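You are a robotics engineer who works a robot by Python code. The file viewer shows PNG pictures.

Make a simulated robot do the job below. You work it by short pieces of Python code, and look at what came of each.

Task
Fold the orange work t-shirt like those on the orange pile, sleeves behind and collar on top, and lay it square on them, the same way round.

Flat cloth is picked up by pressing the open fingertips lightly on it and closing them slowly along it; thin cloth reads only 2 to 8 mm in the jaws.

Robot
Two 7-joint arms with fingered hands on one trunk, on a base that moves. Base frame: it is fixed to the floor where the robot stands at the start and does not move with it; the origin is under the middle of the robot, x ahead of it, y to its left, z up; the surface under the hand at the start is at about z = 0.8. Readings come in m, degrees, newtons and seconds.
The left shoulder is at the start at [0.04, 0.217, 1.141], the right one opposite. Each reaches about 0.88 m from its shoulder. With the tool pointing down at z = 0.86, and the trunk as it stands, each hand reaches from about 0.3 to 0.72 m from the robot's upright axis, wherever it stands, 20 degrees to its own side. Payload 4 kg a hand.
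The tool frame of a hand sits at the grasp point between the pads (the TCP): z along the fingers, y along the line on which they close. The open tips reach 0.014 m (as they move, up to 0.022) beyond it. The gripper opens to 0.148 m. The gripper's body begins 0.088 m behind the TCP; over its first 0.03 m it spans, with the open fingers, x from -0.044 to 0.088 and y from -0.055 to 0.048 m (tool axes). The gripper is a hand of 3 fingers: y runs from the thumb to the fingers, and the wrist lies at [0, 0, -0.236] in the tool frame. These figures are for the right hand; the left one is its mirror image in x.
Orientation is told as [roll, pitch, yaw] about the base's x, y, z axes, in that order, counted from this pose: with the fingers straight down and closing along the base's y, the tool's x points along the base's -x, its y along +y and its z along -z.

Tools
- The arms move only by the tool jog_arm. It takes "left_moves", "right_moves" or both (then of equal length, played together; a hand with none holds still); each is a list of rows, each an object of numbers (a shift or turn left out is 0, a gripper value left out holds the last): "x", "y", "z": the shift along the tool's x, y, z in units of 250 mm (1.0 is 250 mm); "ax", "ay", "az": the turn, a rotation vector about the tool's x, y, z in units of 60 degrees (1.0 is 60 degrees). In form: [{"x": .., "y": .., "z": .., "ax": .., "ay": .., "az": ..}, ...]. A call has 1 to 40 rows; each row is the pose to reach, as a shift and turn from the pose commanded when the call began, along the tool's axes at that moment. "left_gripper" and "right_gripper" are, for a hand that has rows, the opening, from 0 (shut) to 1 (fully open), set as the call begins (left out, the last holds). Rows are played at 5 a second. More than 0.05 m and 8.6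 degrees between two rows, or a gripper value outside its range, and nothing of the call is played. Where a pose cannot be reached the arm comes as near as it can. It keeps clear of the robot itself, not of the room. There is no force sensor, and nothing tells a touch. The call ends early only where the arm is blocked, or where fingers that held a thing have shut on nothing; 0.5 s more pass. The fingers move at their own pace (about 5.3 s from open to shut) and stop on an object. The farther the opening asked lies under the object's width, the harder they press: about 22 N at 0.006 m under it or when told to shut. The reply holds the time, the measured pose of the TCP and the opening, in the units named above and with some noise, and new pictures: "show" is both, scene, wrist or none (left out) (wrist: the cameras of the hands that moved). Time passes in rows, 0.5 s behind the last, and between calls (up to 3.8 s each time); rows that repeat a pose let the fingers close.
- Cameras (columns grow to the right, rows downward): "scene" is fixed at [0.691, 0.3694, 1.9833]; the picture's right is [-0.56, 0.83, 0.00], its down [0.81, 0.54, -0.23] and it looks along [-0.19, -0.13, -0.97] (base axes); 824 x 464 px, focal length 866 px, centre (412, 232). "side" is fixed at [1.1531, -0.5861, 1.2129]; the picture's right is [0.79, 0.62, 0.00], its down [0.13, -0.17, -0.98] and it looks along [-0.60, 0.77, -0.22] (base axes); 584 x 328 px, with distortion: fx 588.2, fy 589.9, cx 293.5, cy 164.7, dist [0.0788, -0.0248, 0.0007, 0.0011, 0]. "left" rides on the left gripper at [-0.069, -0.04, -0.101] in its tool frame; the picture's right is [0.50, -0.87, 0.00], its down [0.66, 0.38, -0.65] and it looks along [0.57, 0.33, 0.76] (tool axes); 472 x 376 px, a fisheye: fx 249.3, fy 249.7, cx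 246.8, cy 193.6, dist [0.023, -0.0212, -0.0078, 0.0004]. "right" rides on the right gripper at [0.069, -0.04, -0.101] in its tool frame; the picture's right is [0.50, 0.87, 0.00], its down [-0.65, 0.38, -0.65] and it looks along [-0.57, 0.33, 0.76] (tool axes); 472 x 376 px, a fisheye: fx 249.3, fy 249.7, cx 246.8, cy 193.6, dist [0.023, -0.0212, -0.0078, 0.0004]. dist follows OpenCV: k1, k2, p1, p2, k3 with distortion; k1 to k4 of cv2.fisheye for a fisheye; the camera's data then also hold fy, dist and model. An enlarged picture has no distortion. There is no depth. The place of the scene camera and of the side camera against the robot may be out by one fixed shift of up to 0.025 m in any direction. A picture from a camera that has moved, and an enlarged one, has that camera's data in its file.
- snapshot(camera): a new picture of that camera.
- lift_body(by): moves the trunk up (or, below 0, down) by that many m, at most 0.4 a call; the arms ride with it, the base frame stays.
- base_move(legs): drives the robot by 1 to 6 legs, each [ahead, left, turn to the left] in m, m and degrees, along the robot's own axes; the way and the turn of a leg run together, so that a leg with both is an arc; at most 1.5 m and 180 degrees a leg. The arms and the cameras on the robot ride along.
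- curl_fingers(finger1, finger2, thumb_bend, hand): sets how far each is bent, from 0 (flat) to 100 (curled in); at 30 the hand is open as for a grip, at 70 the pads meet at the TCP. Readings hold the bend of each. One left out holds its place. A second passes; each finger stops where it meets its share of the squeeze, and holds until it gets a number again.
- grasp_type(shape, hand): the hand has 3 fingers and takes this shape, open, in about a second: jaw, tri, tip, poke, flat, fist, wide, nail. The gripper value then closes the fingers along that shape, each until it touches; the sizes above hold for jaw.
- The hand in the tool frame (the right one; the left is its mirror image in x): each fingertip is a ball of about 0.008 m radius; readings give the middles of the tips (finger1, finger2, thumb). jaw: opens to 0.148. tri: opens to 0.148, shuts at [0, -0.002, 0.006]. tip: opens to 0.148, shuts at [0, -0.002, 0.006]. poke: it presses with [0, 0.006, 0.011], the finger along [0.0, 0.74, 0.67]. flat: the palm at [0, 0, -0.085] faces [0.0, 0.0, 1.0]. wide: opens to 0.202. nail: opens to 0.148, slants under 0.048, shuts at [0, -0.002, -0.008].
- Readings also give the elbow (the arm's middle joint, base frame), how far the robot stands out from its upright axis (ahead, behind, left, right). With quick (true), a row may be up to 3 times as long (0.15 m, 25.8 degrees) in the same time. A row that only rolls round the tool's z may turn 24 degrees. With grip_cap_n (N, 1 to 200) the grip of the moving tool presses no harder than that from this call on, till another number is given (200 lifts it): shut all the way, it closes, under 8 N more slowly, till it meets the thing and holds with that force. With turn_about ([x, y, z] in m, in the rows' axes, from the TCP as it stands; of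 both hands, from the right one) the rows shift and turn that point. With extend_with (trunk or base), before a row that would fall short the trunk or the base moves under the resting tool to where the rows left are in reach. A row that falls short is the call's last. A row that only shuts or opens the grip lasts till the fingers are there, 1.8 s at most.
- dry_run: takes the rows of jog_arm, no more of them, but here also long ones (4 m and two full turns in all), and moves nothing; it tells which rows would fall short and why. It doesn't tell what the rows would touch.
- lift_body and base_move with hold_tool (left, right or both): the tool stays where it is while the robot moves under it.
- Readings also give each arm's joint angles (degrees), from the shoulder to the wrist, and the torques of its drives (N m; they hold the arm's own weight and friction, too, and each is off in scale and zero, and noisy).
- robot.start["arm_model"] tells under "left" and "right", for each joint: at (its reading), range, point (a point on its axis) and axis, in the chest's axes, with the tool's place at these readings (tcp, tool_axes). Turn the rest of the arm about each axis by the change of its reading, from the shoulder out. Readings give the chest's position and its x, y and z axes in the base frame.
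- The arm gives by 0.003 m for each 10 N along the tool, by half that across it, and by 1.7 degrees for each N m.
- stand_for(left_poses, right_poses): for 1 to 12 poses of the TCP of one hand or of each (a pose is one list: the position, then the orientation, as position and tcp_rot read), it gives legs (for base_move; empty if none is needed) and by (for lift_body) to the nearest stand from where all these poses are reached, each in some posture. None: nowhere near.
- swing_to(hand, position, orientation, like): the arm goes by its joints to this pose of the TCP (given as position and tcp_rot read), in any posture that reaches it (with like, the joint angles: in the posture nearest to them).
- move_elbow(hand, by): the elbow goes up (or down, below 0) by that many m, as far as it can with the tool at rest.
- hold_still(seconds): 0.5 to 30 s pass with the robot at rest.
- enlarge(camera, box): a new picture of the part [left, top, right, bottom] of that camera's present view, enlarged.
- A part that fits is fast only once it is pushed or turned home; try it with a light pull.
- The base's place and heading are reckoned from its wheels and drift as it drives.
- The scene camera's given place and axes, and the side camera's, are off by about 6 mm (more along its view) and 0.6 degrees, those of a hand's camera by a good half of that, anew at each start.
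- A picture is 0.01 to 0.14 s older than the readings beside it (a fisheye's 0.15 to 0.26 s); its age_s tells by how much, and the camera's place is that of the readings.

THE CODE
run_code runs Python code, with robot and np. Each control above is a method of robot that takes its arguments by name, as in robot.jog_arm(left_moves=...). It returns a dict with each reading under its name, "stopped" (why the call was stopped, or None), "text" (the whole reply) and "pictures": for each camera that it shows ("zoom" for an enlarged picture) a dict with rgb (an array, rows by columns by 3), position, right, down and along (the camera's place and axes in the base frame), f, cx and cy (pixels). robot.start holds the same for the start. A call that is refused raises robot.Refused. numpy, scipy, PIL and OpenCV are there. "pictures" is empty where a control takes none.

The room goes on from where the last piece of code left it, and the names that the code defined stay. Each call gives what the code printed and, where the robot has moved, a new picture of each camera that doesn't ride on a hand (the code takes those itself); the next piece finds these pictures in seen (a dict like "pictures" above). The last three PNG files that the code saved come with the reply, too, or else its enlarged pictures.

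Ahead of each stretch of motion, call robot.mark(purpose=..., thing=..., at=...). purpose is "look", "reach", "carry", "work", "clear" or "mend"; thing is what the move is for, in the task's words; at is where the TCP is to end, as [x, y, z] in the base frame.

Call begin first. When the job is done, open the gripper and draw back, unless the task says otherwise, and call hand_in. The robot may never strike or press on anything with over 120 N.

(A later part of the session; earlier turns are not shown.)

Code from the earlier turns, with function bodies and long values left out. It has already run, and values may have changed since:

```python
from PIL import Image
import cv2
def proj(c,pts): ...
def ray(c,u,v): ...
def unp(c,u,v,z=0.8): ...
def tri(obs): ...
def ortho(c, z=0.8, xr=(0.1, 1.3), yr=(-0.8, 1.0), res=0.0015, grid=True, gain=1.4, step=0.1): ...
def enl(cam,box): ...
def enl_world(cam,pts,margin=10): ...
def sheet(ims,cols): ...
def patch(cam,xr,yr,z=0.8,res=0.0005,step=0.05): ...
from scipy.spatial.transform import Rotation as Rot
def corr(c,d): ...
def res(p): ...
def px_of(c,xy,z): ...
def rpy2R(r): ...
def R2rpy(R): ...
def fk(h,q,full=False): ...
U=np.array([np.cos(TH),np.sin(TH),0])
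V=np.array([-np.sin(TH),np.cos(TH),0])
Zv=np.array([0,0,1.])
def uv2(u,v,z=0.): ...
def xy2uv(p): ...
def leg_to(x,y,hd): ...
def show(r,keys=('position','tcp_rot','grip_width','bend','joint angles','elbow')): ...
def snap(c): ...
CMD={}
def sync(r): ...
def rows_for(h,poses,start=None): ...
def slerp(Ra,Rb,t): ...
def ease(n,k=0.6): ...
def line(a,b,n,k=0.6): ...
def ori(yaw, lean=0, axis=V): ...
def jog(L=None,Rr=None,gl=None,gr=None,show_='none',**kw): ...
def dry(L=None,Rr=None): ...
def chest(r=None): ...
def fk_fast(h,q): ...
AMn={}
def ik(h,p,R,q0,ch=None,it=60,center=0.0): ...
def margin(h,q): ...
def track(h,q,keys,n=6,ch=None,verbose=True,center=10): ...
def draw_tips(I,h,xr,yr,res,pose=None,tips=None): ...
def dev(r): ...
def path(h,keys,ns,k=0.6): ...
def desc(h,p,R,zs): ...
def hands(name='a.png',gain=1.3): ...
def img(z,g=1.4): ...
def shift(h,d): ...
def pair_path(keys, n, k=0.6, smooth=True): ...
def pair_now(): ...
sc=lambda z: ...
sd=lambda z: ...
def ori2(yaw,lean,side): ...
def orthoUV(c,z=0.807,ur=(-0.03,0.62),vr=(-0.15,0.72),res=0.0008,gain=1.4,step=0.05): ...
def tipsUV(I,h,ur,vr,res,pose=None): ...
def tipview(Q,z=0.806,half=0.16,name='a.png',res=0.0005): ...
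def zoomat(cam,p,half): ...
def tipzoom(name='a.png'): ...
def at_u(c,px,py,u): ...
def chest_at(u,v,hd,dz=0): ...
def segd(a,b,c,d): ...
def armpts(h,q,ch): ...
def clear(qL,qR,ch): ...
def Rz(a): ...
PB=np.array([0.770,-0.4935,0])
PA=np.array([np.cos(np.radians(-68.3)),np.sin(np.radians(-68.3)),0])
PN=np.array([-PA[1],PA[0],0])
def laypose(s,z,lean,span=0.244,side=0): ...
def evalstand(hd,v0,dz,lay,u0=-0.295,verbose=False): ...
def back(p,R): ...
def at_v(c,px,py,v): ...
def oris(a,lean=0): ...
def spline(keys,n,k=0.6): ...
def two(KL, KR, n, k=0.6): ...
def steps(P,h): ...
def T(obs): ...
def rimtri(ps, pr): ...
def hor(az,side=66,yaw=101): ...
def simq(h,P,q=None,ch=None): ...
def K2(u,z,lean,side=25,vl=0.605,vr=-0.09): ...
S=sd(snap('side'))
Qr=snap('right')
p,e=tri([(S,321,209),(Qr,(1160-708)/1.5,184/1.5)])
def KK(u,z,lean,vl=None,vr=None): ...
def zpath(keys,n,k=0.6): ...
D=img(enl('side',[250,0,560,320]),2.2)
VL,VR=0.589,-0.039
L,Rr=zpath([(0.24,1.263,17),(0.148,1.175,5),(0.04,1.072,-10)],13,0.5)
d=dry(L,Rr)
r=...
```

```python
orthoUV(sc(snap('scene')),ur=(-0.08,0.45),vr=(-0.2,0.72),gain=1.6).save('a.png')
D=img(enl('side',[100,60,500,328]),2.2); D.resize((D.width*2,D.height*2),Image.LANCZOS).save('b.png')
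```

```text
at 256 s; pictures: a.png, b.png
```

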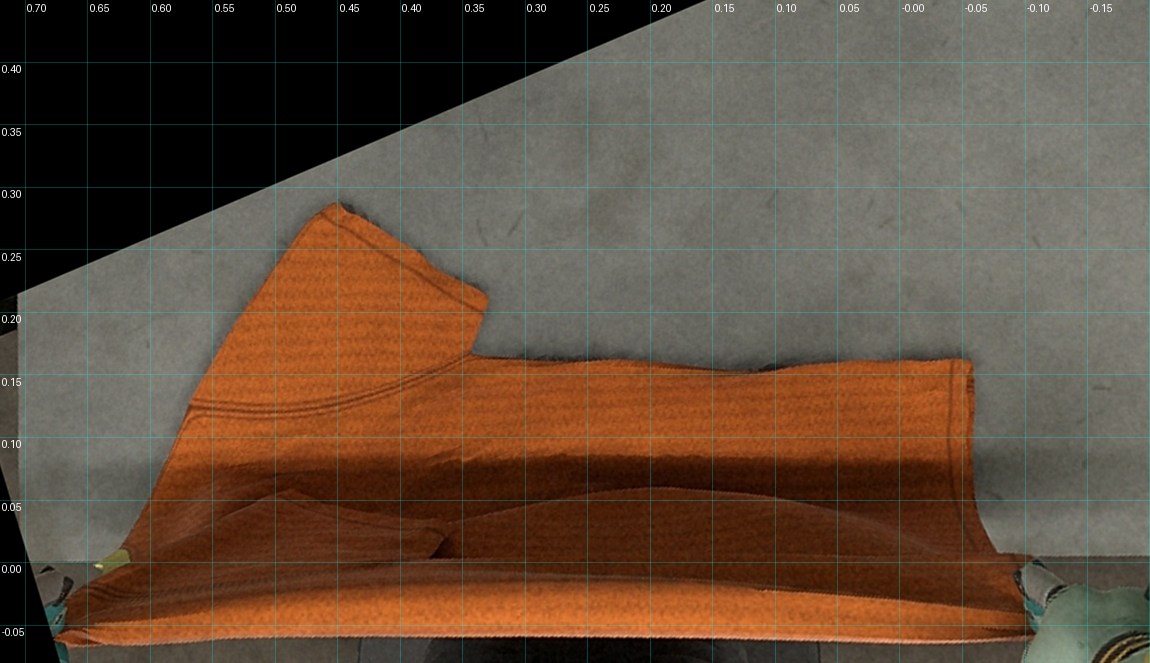

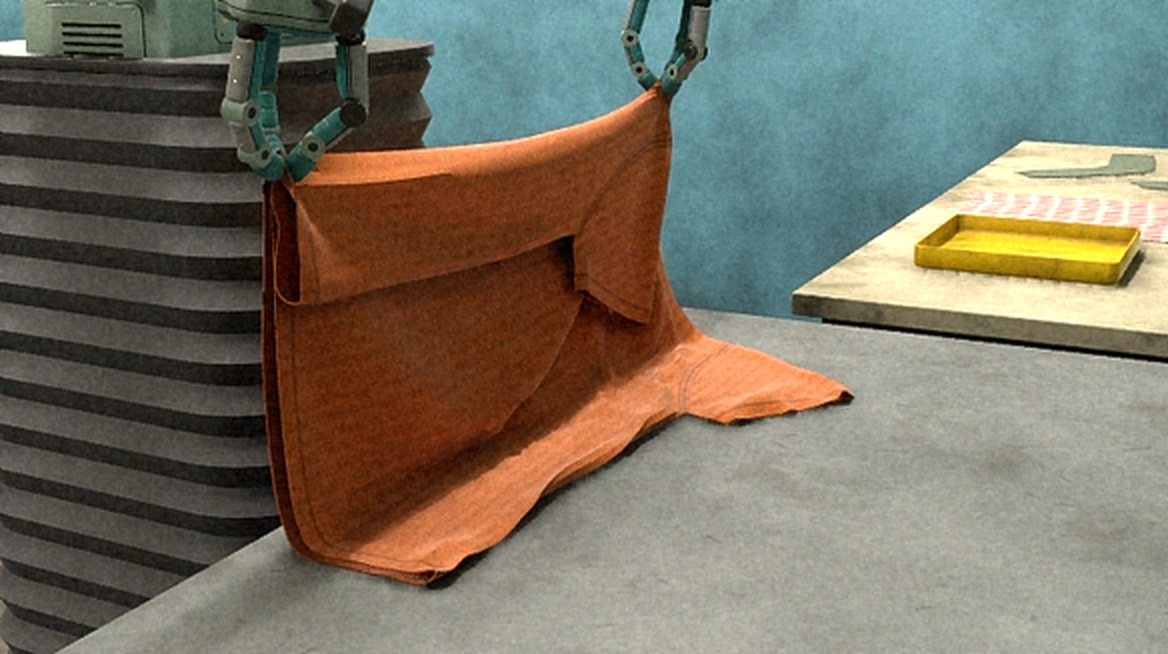

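```python
L,Rr=zpath([(0.079,1.090,-10),(0.161,1.015,-12),(0.206,0.965,-13)],11,0.5)
print(steps(L,'left'),steps(Rr,'right'))
d=dry(L,Rr); print(d['text'][:100])
if 'would fall short' not in d['text']:
    r=jog(L,Rr); dev(r)
    orthoUV(sc(snap('scene')),z=0.812,ur=(-0.03,0.45),vr=(-0.2,0.72),gain=1.6).save('a.png')
    D=img(enl('side',[130,130,450,328]),2.2); D.resize((D.width*2,D.height*2),Image.LANCZOS).save('b.png')
```

```text
(np.float64(0.034088467537078164), np.float64(0.5407831308173431)) (np.float64(0.03408846753707831), np.float64(0.5407831308173425))
every row is in reach
left fingertips at the last pose, as now bent (base frame): [[0.439, 0.692, 0.
left dev mm [-0.4 -0.4 -0.7] rot [11.3, 6.4, 71.7] w 0.0023 bend [70.0, 68.0, 70.0] tq [17.93, -0.78, 6.74, -0.72, 0.04, 0.16, 0.03] tips [[-0.0054, 0.0056, 0.0051], [0.0115, 0.0056, 0.006], [-0.0007, -0.0075, 0.0066]]
right dev mm [ 0.6 -0.5 -0.9] rot [11.1, -6.4, 130.5] w 0.0129 bend [72.0, 71.0, 67.0] tq [19.77, -1.93, 3.8, -2.26, -0.05, 0.06, 0.03] tips [[0.0053, 0.0024, 0.0031], [-0.0083, 0.0028, 0.0015], [-0.0002, -0.0099, 0.0044]]
at 260 s; pictures: scene, side, a.png, b.png
```

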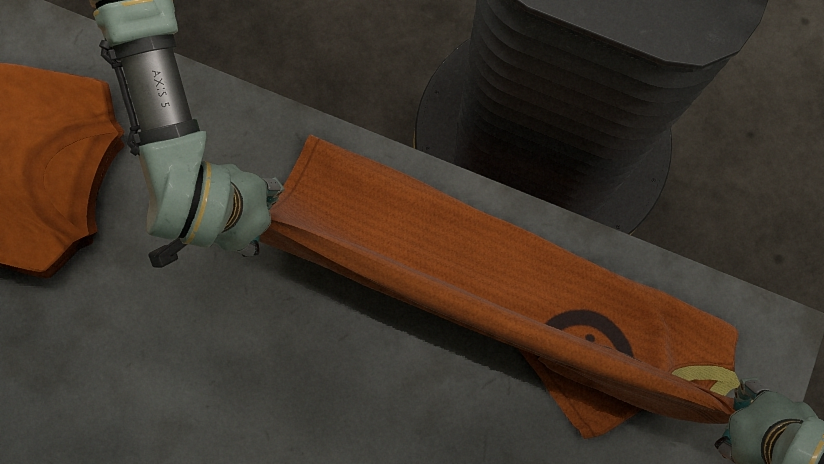

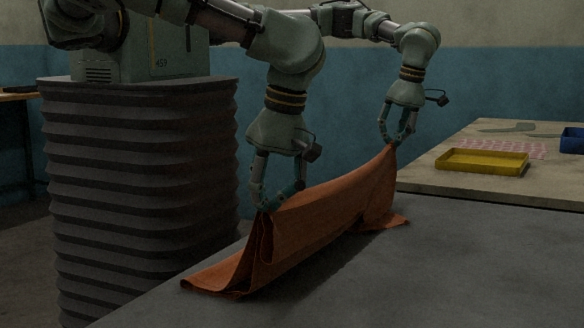

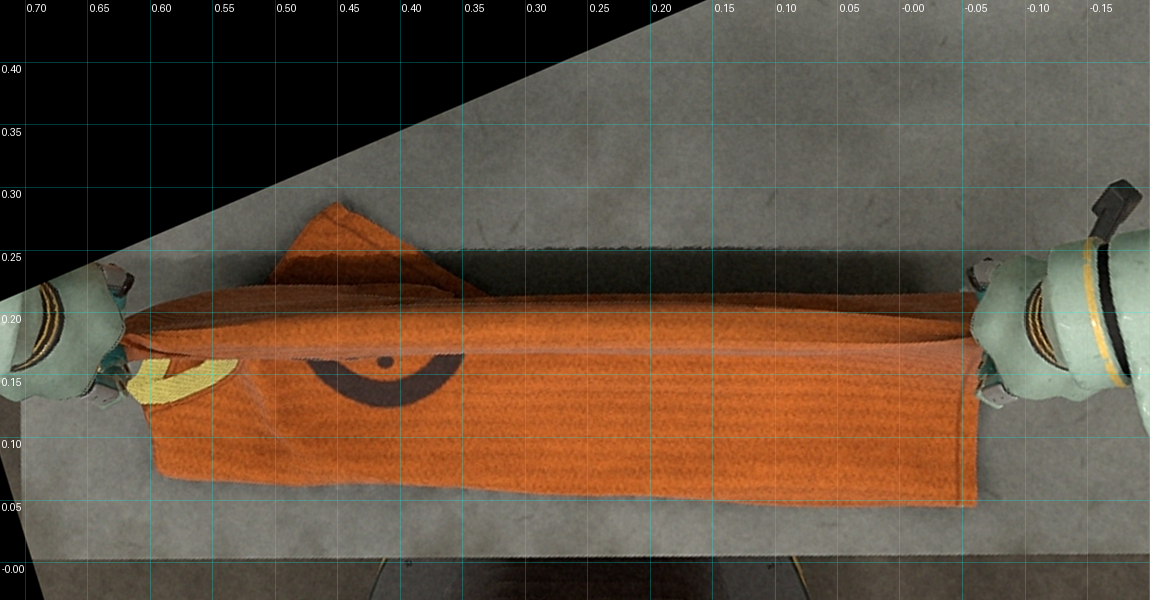

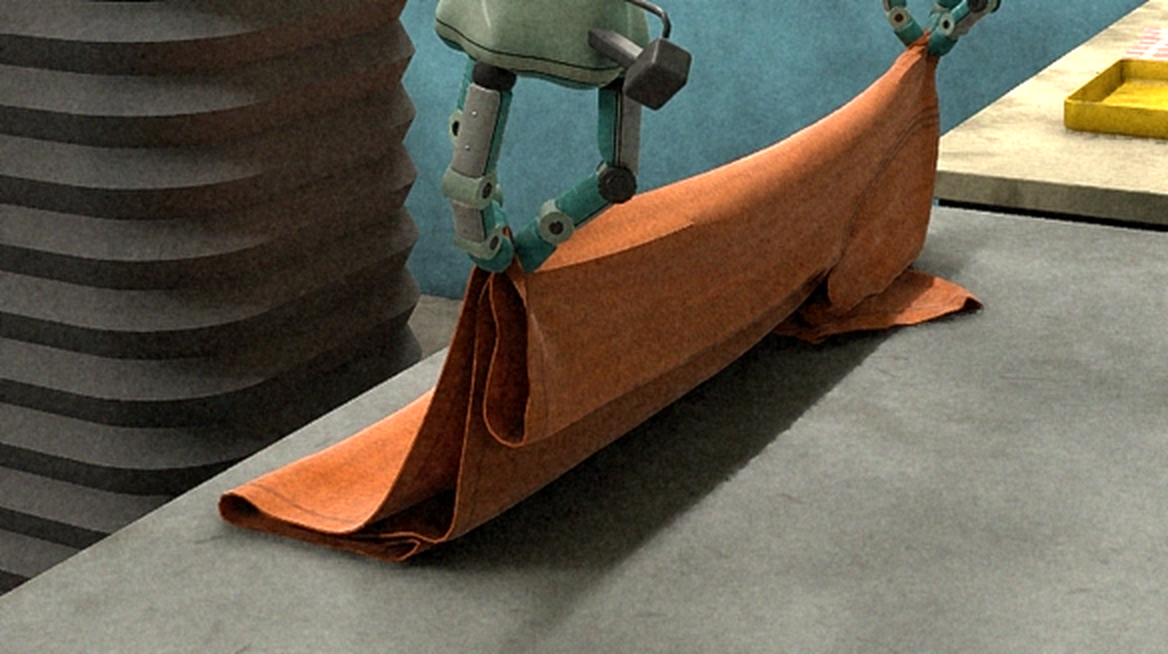

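```python
kl=[(0.243,0.928,-12),(0.272,0.893,-10),(0.305,0.856,-3),(0.343,0.830,6)]
kr_=[(0.243,0.928,-12),(0.270,0.893,-10),(0.301,0.856,-3),(0.335,0.829,6)]
L=spline([CMD['left']]+[KK(*q)[0] for q in kl],11,0.5); Rr=spline([CMD['right']]+[KK(*q)[1] for q in kr_],11,0.5)
print(steps(L,'left'),steps(Rr,'right'))
d=dry(L,Rr); print(d['text'][:300])
if 'would fall short' not in d['text']:
    r=jog(L,Rr); dev(r)
    orthoUV(sc(snap('scene')),z=0.812,ur=(-0.03,0.45),vr=(-0.2,0.72),gain=1.6).save('a.png')
    D=img(enl('side',[150,150,480,328]),2.2); D.resize((D.width*2,D.height*2),Image.LANCZOS).save('b.png')
    Q=hands('c.png',1.5)
```

```text
(np.float64(0.026374231092846163), np.float64(3.5124351839460264)) (np.float64(0.025646201372378944), np.float64(3.5109198463149935))
every row is in reach
left fingertips at the last pose, as now bent (base frame): [[0.576, 0.719, 0.825], [0.572, 0.703, 0.823], [0.587, 0.709, 0.825]]
right fingertips at the last pose, as now bent (base frame): [[0.694, 0.088, 0.827], [0.684, 0.098, 0.826], [0.7, 0.101, 0.826]]
left dev mm [-0.1 -0.7 -0.3] rot [-5.3, -3.1, 71.3] w 0.0023 bend [70.0, 68.0, 70.0] tq [20.64, 2.53, 5.83, -0.6, -0.21, -0.18, 0.12] tips [[-0.0054, 0.0056, 0.0051], [0.0111, 0.0045, 0.0043], [-0.0007, -0.0075, 0.0066]]
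right dev mm [ 1.  -0.8 -0.4] rot [-5.2, 2.8, 131.0] w 0.0129 bend [72.0, 71.0, 67.0] tq [21.94, 1.08, 2.66, -1.86, -0.12, -0.29, 0.0] tips [[0.0053, 0.0024, 0.0031], [-0.008, 0.0027, 0.0028], [-0.0002, -0.0099, 0.0044]]
at 265 s; pictures: scene, side, a.png, b.png, c.png
```

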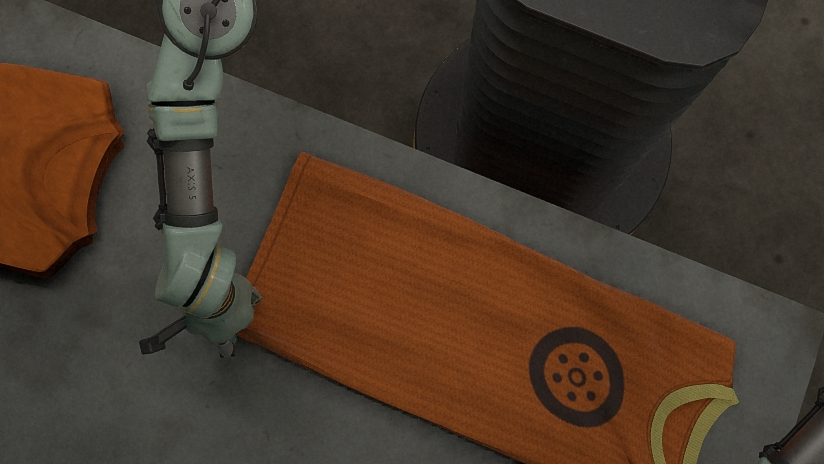

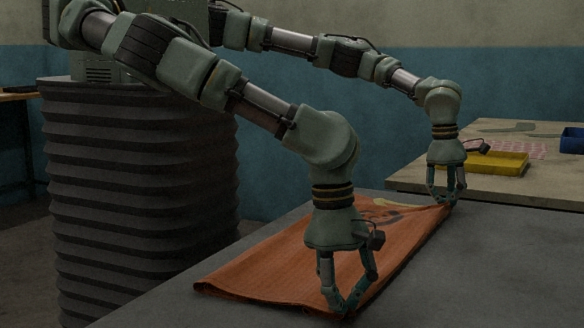

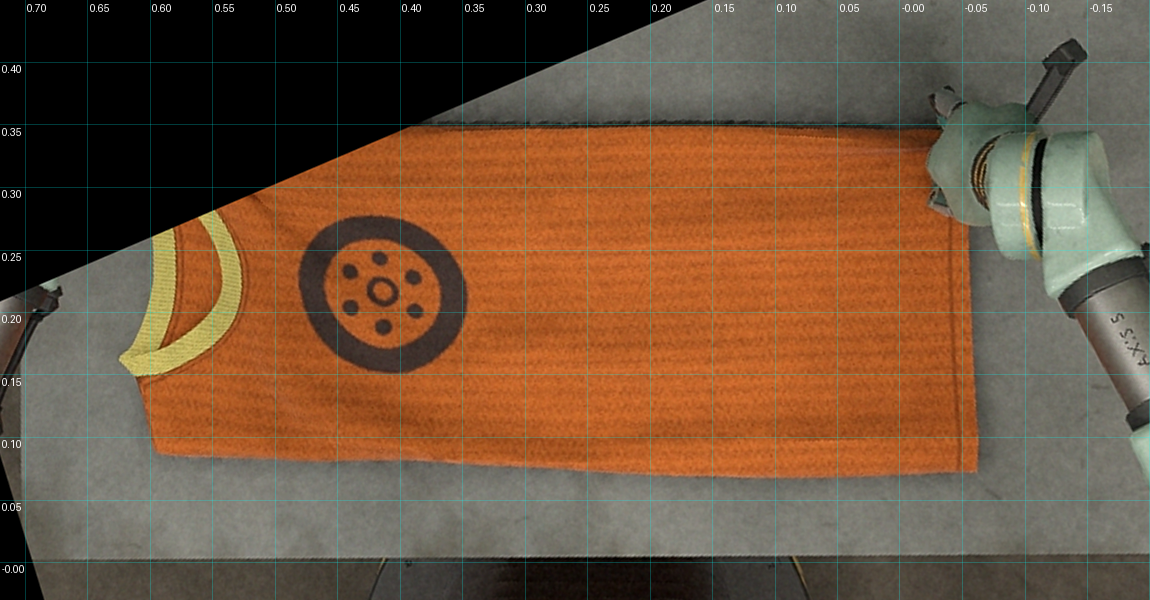

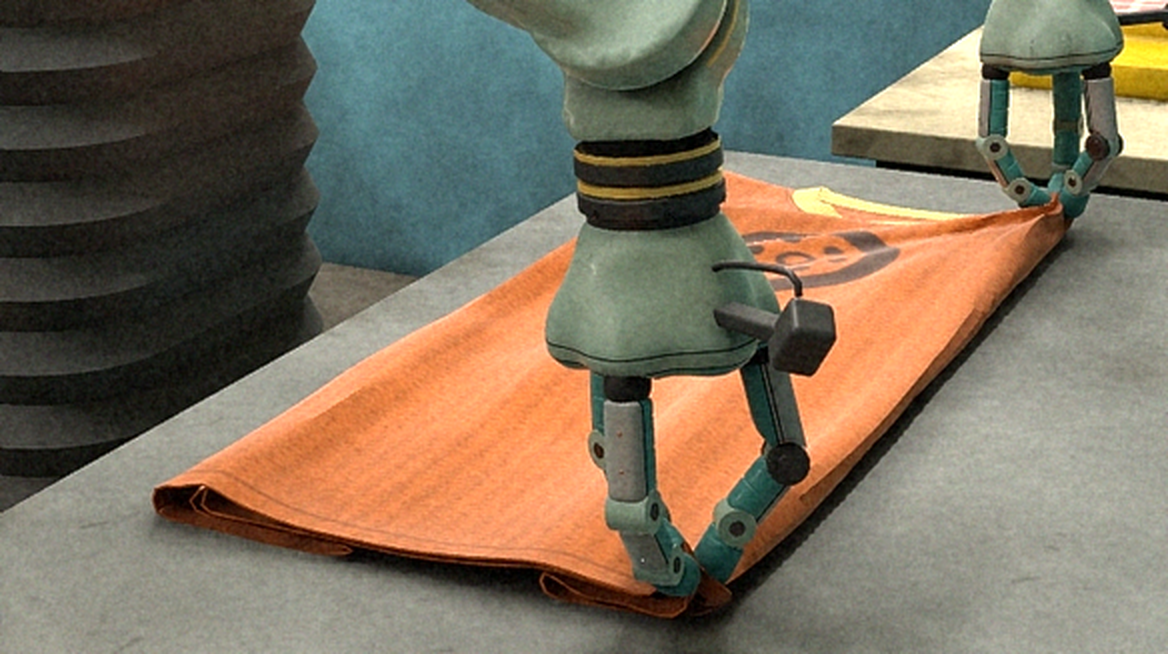

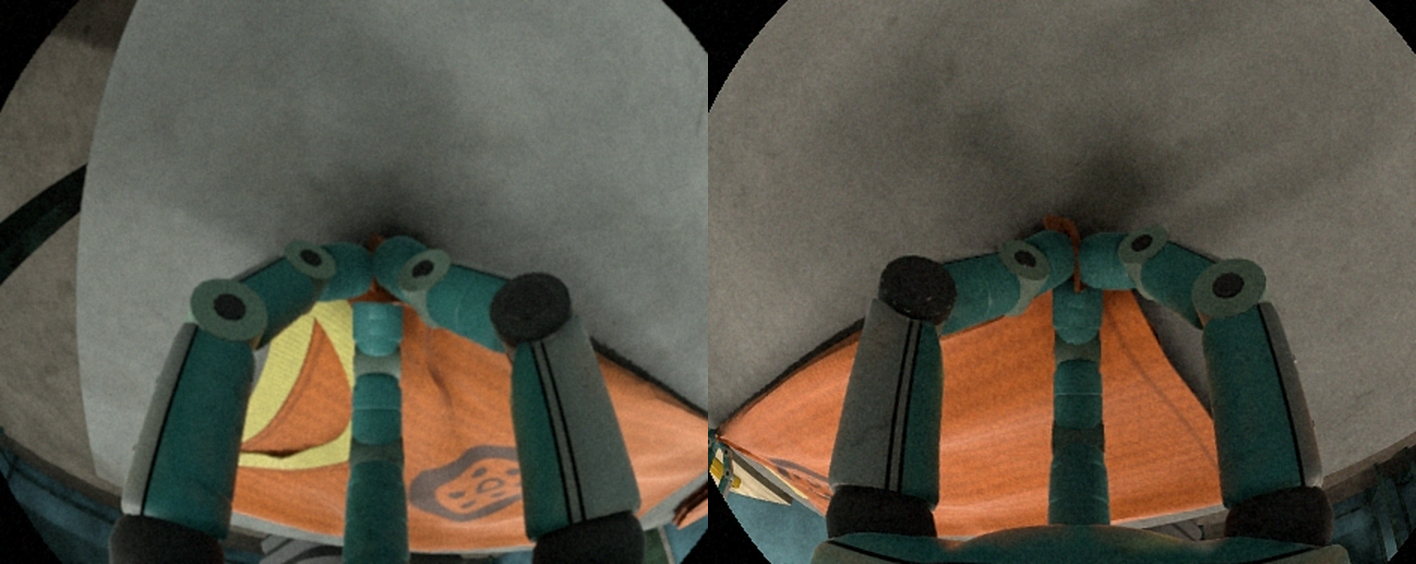

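```python
robot.mark(purpose='clear',thing='t-shirt folded lengthwise',at=list(uv2(0.345,-0.06,0.90)))
def rel(h,sg,yaw):
    p,R=CMD[h]; o=[]
    for dv,du,dz in [(0.003,0.002,0.001),(0.007,0.004,0.003),(0.010,0.006,0.005),(0.013,0.007,0.008),(0.018,0.007,0.016),(0.022,0.005,0.032),(0.022,0.0,0.052),(0.016,-0.006,0.07)]:
        o.append((p+sg*dv*V+du*U+dz*Zv,R))
    return o
L=rel('left',1,71); Rr=rel('right',-1,131)
d=dry(L,Rr); print(d['text'][:200])
if 'would fall short' not in d['text']:
    r=jog(L,Rr,gl=0.25,gr=0.25); dev(r)
    orthoUV(sc(snap('scene')),z=0.812,ur=(-0.03,0.45),vr=(-0.2,0.72),gain=1.6).save('a.png')
    D=img(enl('side',[150,150,480,328]),2.2); D.resize((D.width*2,D.height*2),Image.LANCZOS).save('b.png')
    Q=hands('c.png',1.5)
```

```text
every row is in reach
left fingertips at the last pose, as now bent (base frame): [[0.567, 0.733, 0.895], [0.562, 0.718, 0.894], [0.578, 0.724, 0.895]]
right fingertips at the last pose, as now bent (
left dev mm [-0.6 -1.7  0.6] rot [-5.3, -3.2, 71.3] w 0.039 bend [60.0, 60.0, 59.0] tq [20.11, 1.63, 6.14, -0.62, -0.05, -0.09, 0.03] tips [[-0.0224, 0.0133, 0.005], [0.0227, 0.0134, 0.0063], [-0.0006, -0.0279, 0.0049]]
right dev mm [ 0.  -0.8 -0.7] rot [-5.2, 2.8, 131.0] w 0.0371 bend [60.0, 60.0, 60.0] tq [21.39, -0.72, 3.2, -2.41, 0.12, -0.16, -0.03] tips [[0.0231, 0.0134, 0.0066], [-0.0227, 0.0143, 0.0056], [0.0003, -0.0271, 0.0057]]
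at 268 s; pictures: scene, side, a.png, b.png, c.png
```

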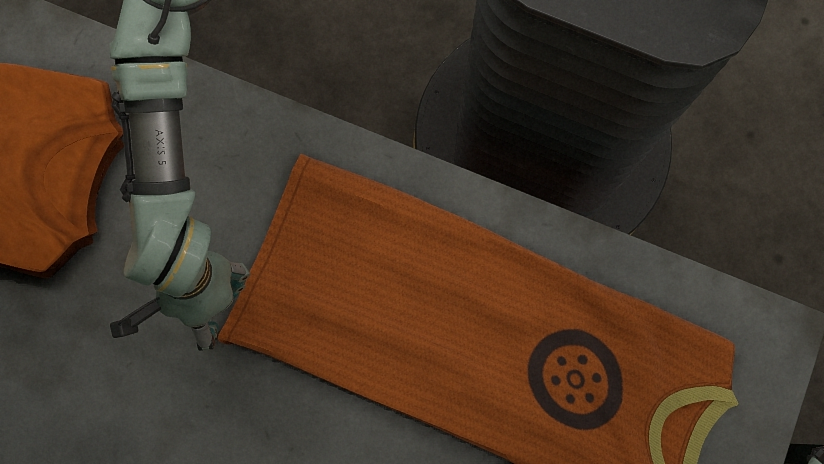

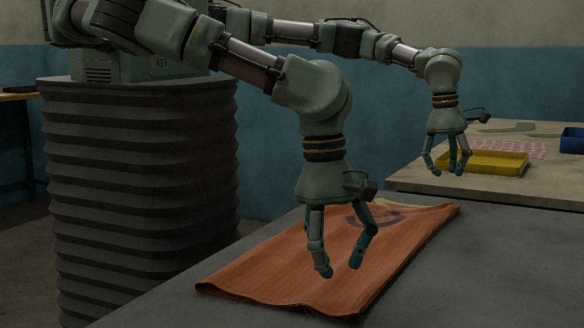

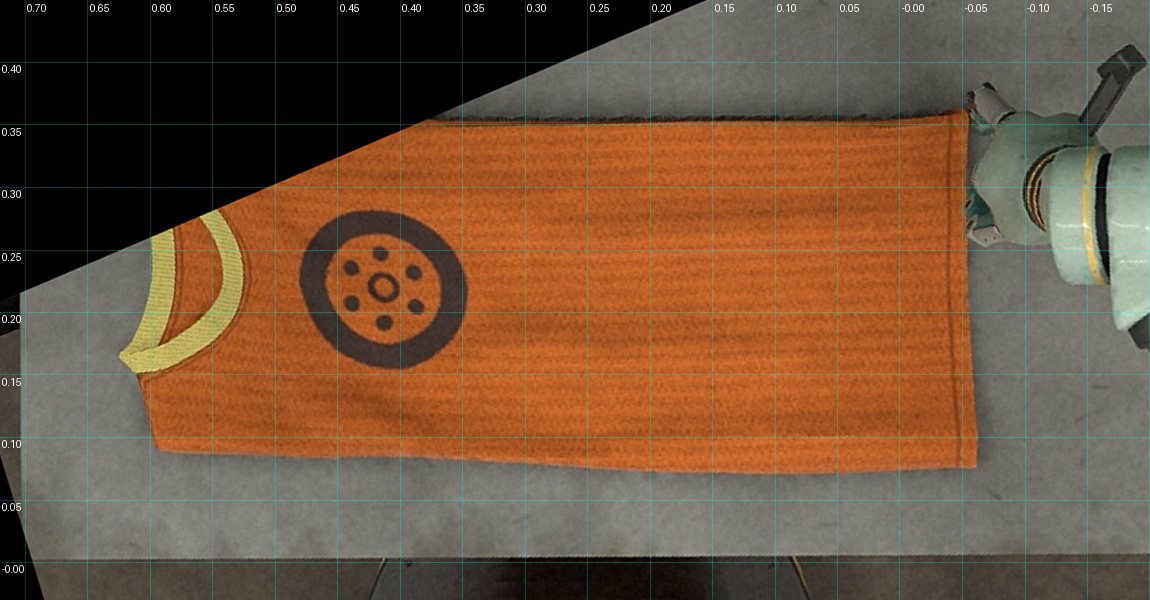

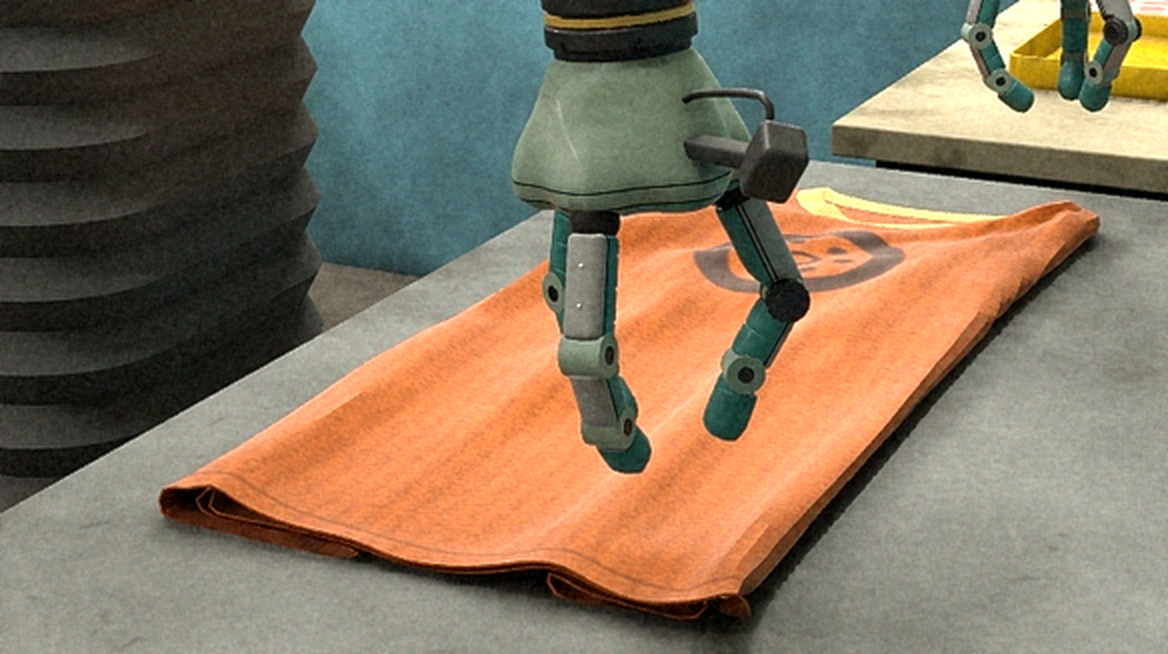

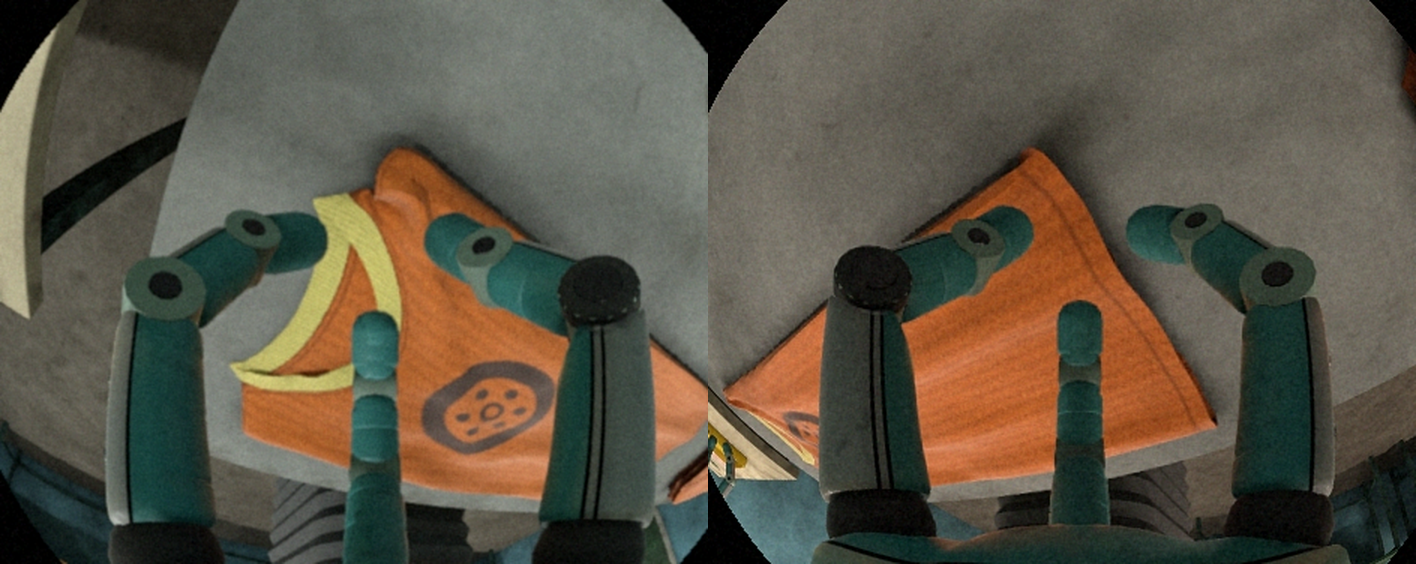

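```python
VM=0.259
def pinchpose(uc,v,r,lean,zc=0.8095,yaw=101):
    # two finger tips (centres) on the line u=uc at height zc; r = radius of the tip circle
    R=ori(yaw,lean); loc=np.array([0,r/2,0.006]); return uv2(uc,v,zc)-R@loc,R
def go_two(gl_,gr_,n=24):
    a=CMD['left'];b=CMD['right']
    L=spline([a,((a[0]+gl_[0])/2*[1,1,0]+[0,0,0.92],slerp(a[1],gl_[1],0.6)),(gl_[0]+[0,0,0.05],gl_[1]),gl_],n,0.5)
    Rr=spline([b,((b[0]+gr_[0])/2*[1,1,0]+[0,0,0.92],slerp(b[1],gr_[1],0.6)),(gr_[0]+[0,0,0.05],gr_[1]),gr_],n,0.5)
    return L,Rr
for ll,lr in [(0,20),(5,25),(8,30),(8,20),(12,35),(15,40),(10,40)]:
    L,Rr=go_two(pinchpose(0.287,VM,0.052,ll),pinchpose(0.144,VM,0.052,lr))
    d=dry(L,Rr); t=d['text']; print(ll,lr,t[:t.find('left fingertips')][:420].replace('\n',' | '))
```

```text
0 20 every row is in reach | 
5 25 every row is in reach | 
8 30 every row is in reach | 
8 20 every row is in reach | 
12 35 every row is in reach | 
15 40 right hand would fall short: row 23, 24 (row 23: joint 3, 5 at its end (1 is at the shoulder); short by 0.011 m and 1.0 degrees; another posture of the arm reaches the last pose; with extend_with the robot looks for a place from which the rows are in reach) | 
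10 40 right hand would fall short: row 23, 24 (row 23: joint 3, 5 at its end (1 is at the shoulder); short by 0.011 m and 1.0 degrees; another posture of the arm reaches the last pose; with extend_with the robot looks for a place from which the rows are in reach) |
at 268 s; pictures: scene, side
```

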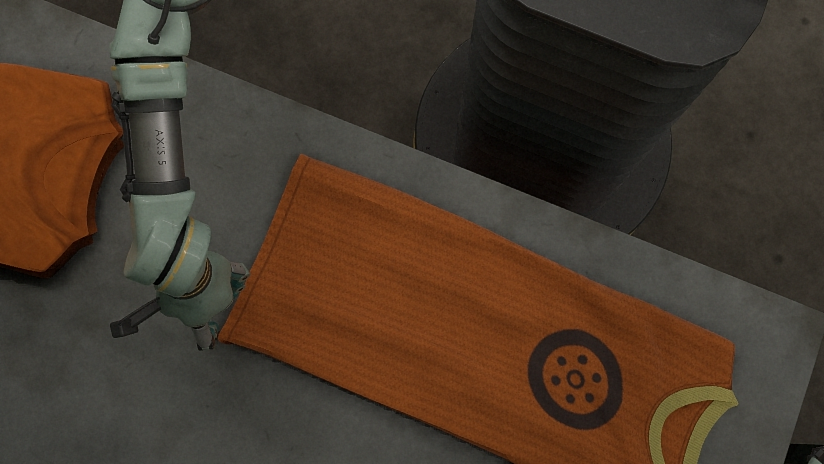

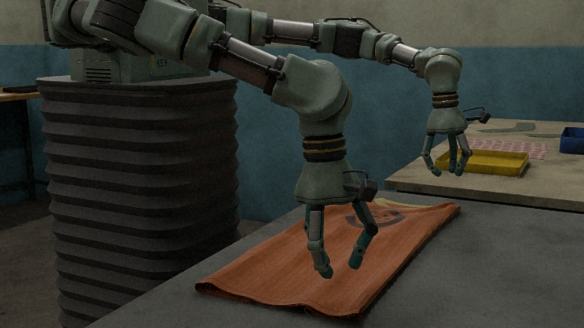

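```python
for uf,un,ll,lr in [(0.22,0.20,0,0),(0.287,0.144,0,0),(0.287,0.144,10,10),(0.287,0.144,15,15),(0.26,0.144,5,25),(0.24,0.144,5,25)]:
    L,Rr=go_two(pinchpose(uf,VM,0.052,ll),pinchpose(un,VM,0.052,lr))
    d=dry(L,Rr); t=d['text']; print(uf,un,ll,lr,t[:t.find('left fingertips')][:520].replace('\n',' | '))
```

```text
0.22 0.2 0 0 left hand would fall short: row 16, 17 (row 16: the arm would meet the other arm; short by 0.019 m and 1.0 degrees; another posture of the arm reaches the last pose; with extend_with the robot looks for a place from which the rows are in reach) | right hand would fall short: row 16, 17 (row 16: the arm would meet the other arm; short by 0.011 m and 1.0 degrees; another posture of the arm reaches the last pose; with extend_with the robot looks for a place from which the rows are in reach) | 
0.287 0.144 0 0 every row is in reach | 
0.287 0.144 10 10 every row is in reach | 
0.287 0.144 15 15 every row is in reach | 
0.26 0.144 5 25 every row is in reach | 
0.24 0.144 5 25 every row is in reach |
at 268 s; pictures: scene, side
```

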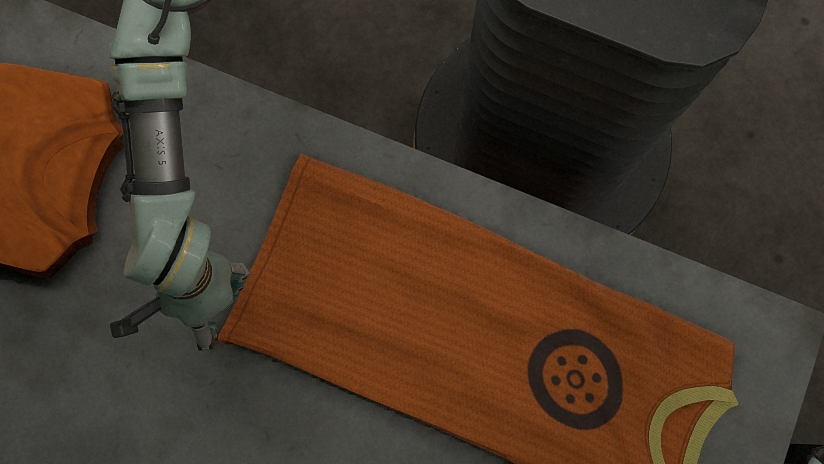

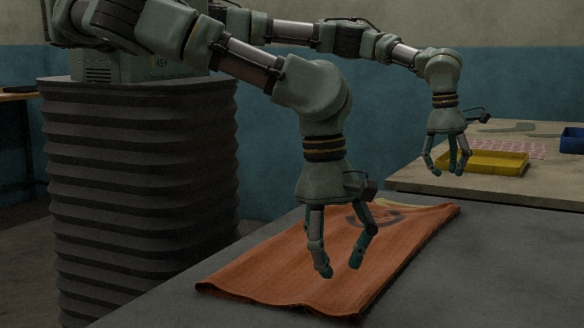

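```python
VM=0.258; RLp=ori(101); RRp=ori(41)
gL=uv2(0.305,VM,0.862); gR=uv2(0.125,VM,0.862)
robot.mark(purpose='reach',thing='middle line of the t-shirt',at=list(uv2(0.305,VM,0.8155)))
L=spline([CMD['left'],(uv2(0.325,0.43,0.905),ori(88,3)),(gL,RLp)],17,0.6)
Rr=spline([CMD['right'],(uv2(0.215,0.09,0.905),ori(86,3)),(gR,RRp)],17,0.6)
print(steps(L,'left'),steps(Rr,'right'))
# also check the closed pose
Lx=L+[(uv2(0.305,VM,0.8155),RLp),(uv2(0.284,VM,0.8155),RLp)]; Rx=Rr+[(uv2(0.125,VM,0.8155),RRp),(uv2(0.146,VM,0.8155),RRp)]
d=dry(Lx,Rx); print(d['text'][:700])
```

```text
(np.float64(0.03292158197931009), np.float64(3.1867892450847584)) (np.float64(0.03526093633467504), np.float64(8.498949879829386))
every row is in reach
left fingertips at the last pose, as now bent (base frame): [[0.568, 0.396, 0.81], [0.576, 0.351, 0.81], [0.611, 0.381, 0.811]]
right fingertips at the last pose, as now bent (base frame): [[0.424, 0.345, 0.809], [0.458, 0.376, 0.809], [0.467, 0.329, 0.809]]
at 268 s; pictures: scene, side
```

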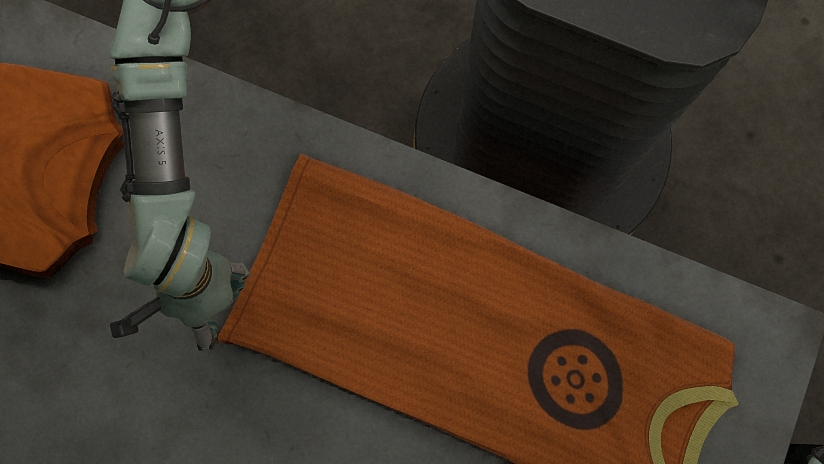

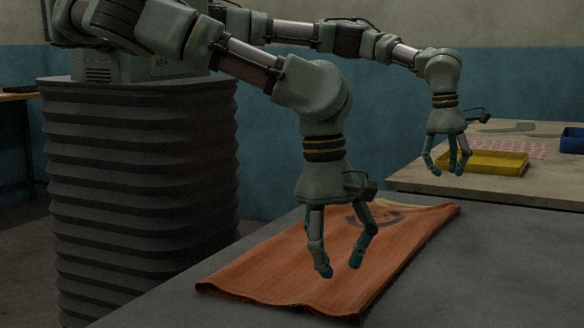

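```python
import time
RZ=Rot.from_euler('z',10.7,degrees=True).as_matrix()
def lp(s,z,ll,lr,sl=0,sr=0,span=0.143,off=0.0):
    c=PB-s*PA+z*Zv+off*PN
    return (c+span/2*PN,RZ@ori2(101,ll,sl)),(c-span/2*PN,RZ@ori2(41,lr,sr))
qL0=np.array([100,10,-100,55,-120,95,20.]); qR0=np.array([90,20,-105,90,-120,90,100.])
def margin(h,q):
    rng=AMn[h]['rng']; m=np.minimum(q-rng[:,0],rng[:,1]-q); m[3]=min(q[3]-15,rng[3,1]-q[3]); return m
def evals(v,hd,dz,keys,verbose=False):
    ch=chest_at(-0.292,v,11+hd,dz); qL=qL0.copy(); qR=qR0.copy(); worst=99; cl=9
    for k in keys:
        a,b=lp(*k)
        qL,eL,_=ik('left',a[0],a[1],qL,ch,center=30); qR,eR,_=ik('right',b[0],b[1],qR,ch,center=30)
        m=min(margin('left',qL).min()-eL*2000,margin('right',qR).min()-eR*2000); c=clear(qL,qR,ch)
        if verbose: print(k,qL.round(0),round(eL,4),qR.round(0),round(eR,4),round(c,3))
        worst=min(worst,m); cl=min(cl,c)
    return worst,cl
print(PB,PA,PN)
t0=time.time(); res=[]
keys=[(0.34,1.22,15,20),(0.2,1.06,12,17),(0.03,0.89,12,17)]
for v in (-0.55,-0.5,-0.45,-0.4,-0.35):
    for hd in (-30,-20,-10,0):
        for dz in (0.0,0.1):
            w,c=evals(v,hd,dz,keys); res.append((round(w,1),round(c,3),v,hd,dz))
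res.sort(reverse=True); print(res[:14],time.time()-t0)
evals(*res[0][2:],keys,True)
```

```text
[ 0.77   -0.4935  0.    ] [ 0.36974676 -0.92913257  0.        ] [0.92913257 0.36974676 0.        ]
[(np.float64(5.4), np.float64(0.136), -0.4, -20, 0.1), (np.float64(4.5), np.float64(0.118), -0.45, -10, 0.0), (np.float64(3.4), np.float64(0.138), -0.35, -30, 0.1), (np.float64(3.1), np.float64(0.134), -0.4, -20, 0.0), (np.float64(1.3), np.float64(0.138), -0.35, -30, 0.0), (np.float64(-7.3), np.float64(0.108), -0.55, 0, 0.1), (np.float64(-8.9), np.float64(0.122), -0.45, -10, 0.1), (np.float64(-18.0), np.float64(0.098), -0.5, 0, 0.0), (np.float64(-35.6), np.float64(0.127), -0.5, -10, 0.1), (np.float64(-46.2), np.float64(0.122), -0.35, -20, 0.0), (np.float64(-57.8), np.float64(0.118), -0.5, 0, 0.1), (np.float64(-60.4), np.float64(0.128), -0.45, -20, 0.1), (np.float64(-61.2), np.float64(0.126), -0.35, -20, 0.1), (np.float64(-72.6), np.float64(0.125), -0.4, -10, 0.0)] 0.9832401275634766
(0.34, 1.22, 15, 20) [ 125.   47. -105.   95. -120.  118.   36.] 0.0 [ 121.  -18.  -86.   76. -109.  100.   94.] 0.0 0.138
(0.2, 1.06, 12, 17) [ 102.   30. -102.   85. -122.  102.   53.] 0.0 [ 103.    1.  -98.   95. -119.   88.   99.] 0.0 0.14
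(0.03, 0.89, 12, 17) [  80.   -8. -101.   22. -121.   86.   39.] 0.0 [  85.   18. -106.   89. -127.   71.   88.] 0.0 0.136
at 268 s; pictures: none, as the robot has not moved
```

```python
L=spline([CMD['left'],(uv2(0.325,0.43,0.905),ori(88,3)),(gL,RLp)],18,0.6)
Rr=spline([CMD['right'],(uv2(0.215,0.09,0.905),ori(86,3)),(gR,RRp)],18,0.6)
r=jog(L,Rr,gl=0.62,gr=0.62); dev(r); show(r)
Q={c:snap(c) for c in ('left','right')}
tipview(Q,z=0.812,half=0.17,name='a.png')
```

```text
left dev mm [-0.1 -0.9  0.1] rot [-0.3, 0.1, 101.1] w 0.0905 bend [46.0, 46.0, 45.0] tq [21.64, -0.79, 5.37, 0.31, -0.05, 0.03, 0.08] tips [[-0.0461, 0.0274, 0.0066], [0.0462, 0.0259, 0.0065], [0.0001, -0.0542, 0.0065]]
right dev mm [ 0.2 -0.1 -0.6] rot [0.1, 0.0, 40.9] w 0.092 bend [45.0, 45.0, 45.0] tq [19.02, -0.7, 4.04, 0.2, 0.23, 0.01, -0.08] tips [[0.0466, 0.0271, 0.0062], [-0.0476, 0.026, 0.0059], [-0.0003, -0.0534, 0.0053]]
stopped None clock 272.7 base [0.0119, 0.2657, 11.1] chest [0.0157, 0.2658, 1.2409]
left position=[0.6054, 0.3796, 0.8621] tcp_rot=[-0.3, 0.1, 101.1] grip_width=0.0905 bend=[46.0, 46.0, 45.0] joint angles=[79.2, -0.9, -99.4, 46.0, -118.4, 90.1, 21.7] elbow=[0.369, 0.518, 1.167]
right position=[0.429, 0.3461, 0.8614] tcp_rot=[0.1, 0.0, 40.9] grip_width=0.092 bend=[45.0, 45.0, 45.0] joint angles=[84.0, 11.4, -109.3, 100.6, -124.6, 84.3, 127.5] elbow=[0.455, 0.084, 1.192]
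at 273 s; pictures: scene, side, a.png
```

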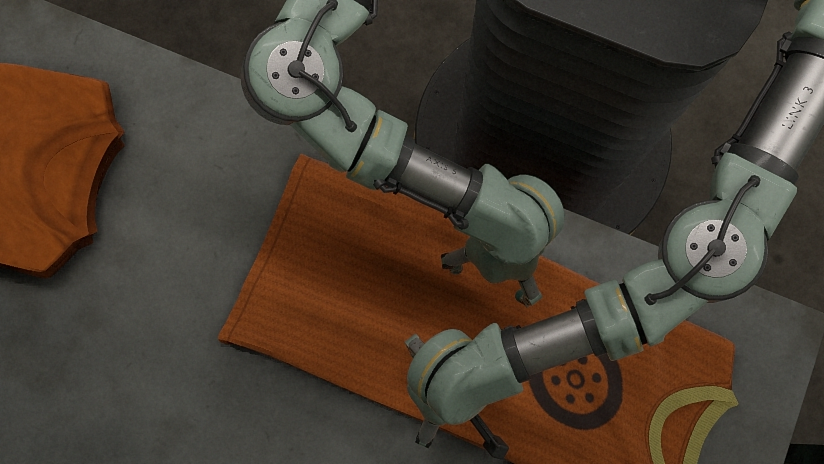

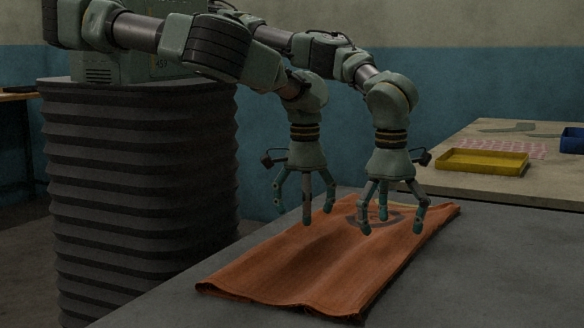

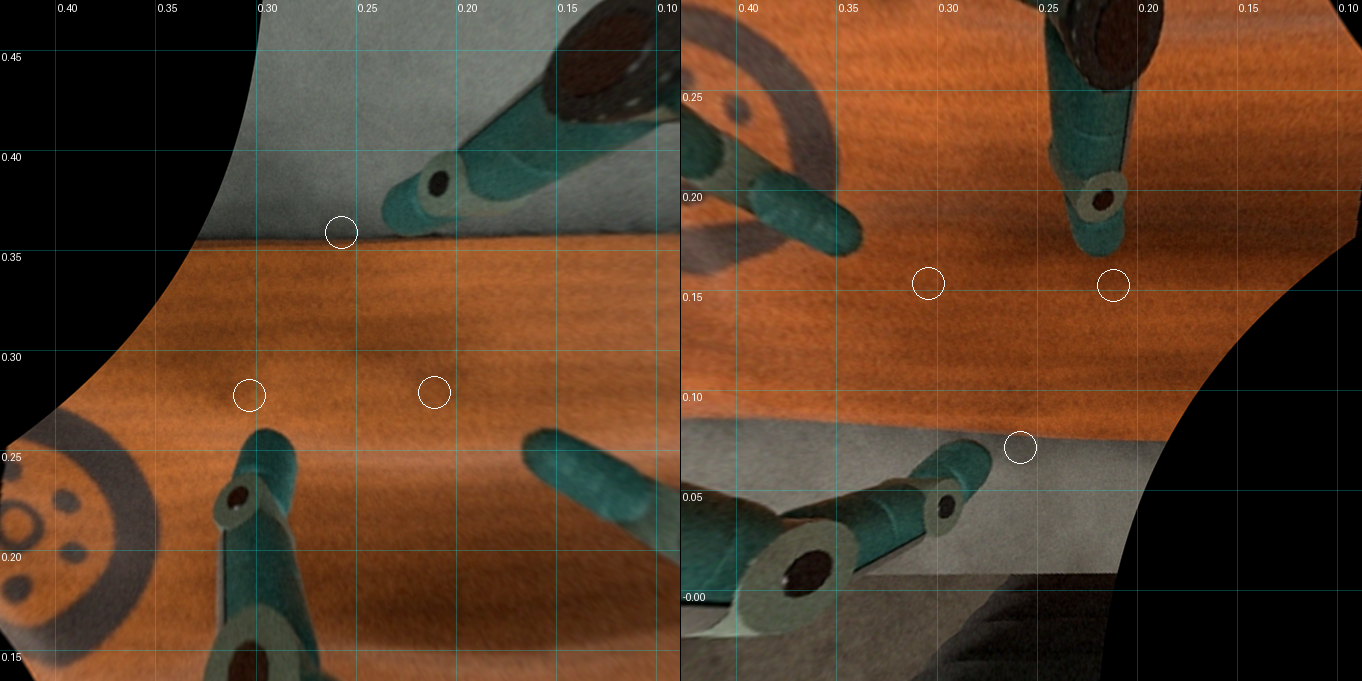

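```python
z=enl('side',[185,270,375,328]); Z=sd(z); I=img(z,2.4); I.resize((I.width*2,I.height*2),Image.LANCZOS).save('b.png')
for u in np.arange(0.08,0.36,0.04): print(round(u,2),(proj(Z,uv2(u,-0.057,0.803))*2).round())
zc=enl('scene',[200,130,480,420]); A=orthoUV(sc(zc),z=0.812,ur=(0.04,0.39),vr=(-0.1,0.3),res=0.0005,gain=1.0)
a=np.asarray(A.convert('RGB')).astype(float); g=cv2.GaussianBlur(a[...,0],(0,0),3); Image.fromarray(np.clip((g-70)*4,0,255).astype(np.uint8)).save('a.png')
```

```text
0.08 [ 70. 426.]
0.12 [194. 455.]
0.16 [322. 485.]
0.2 [455. 517.]
0.24 [594. 550.]
0.28 [738. 584.]
0.32 [889. 619.]
at 273 s; pictures: b.png, a.png
```

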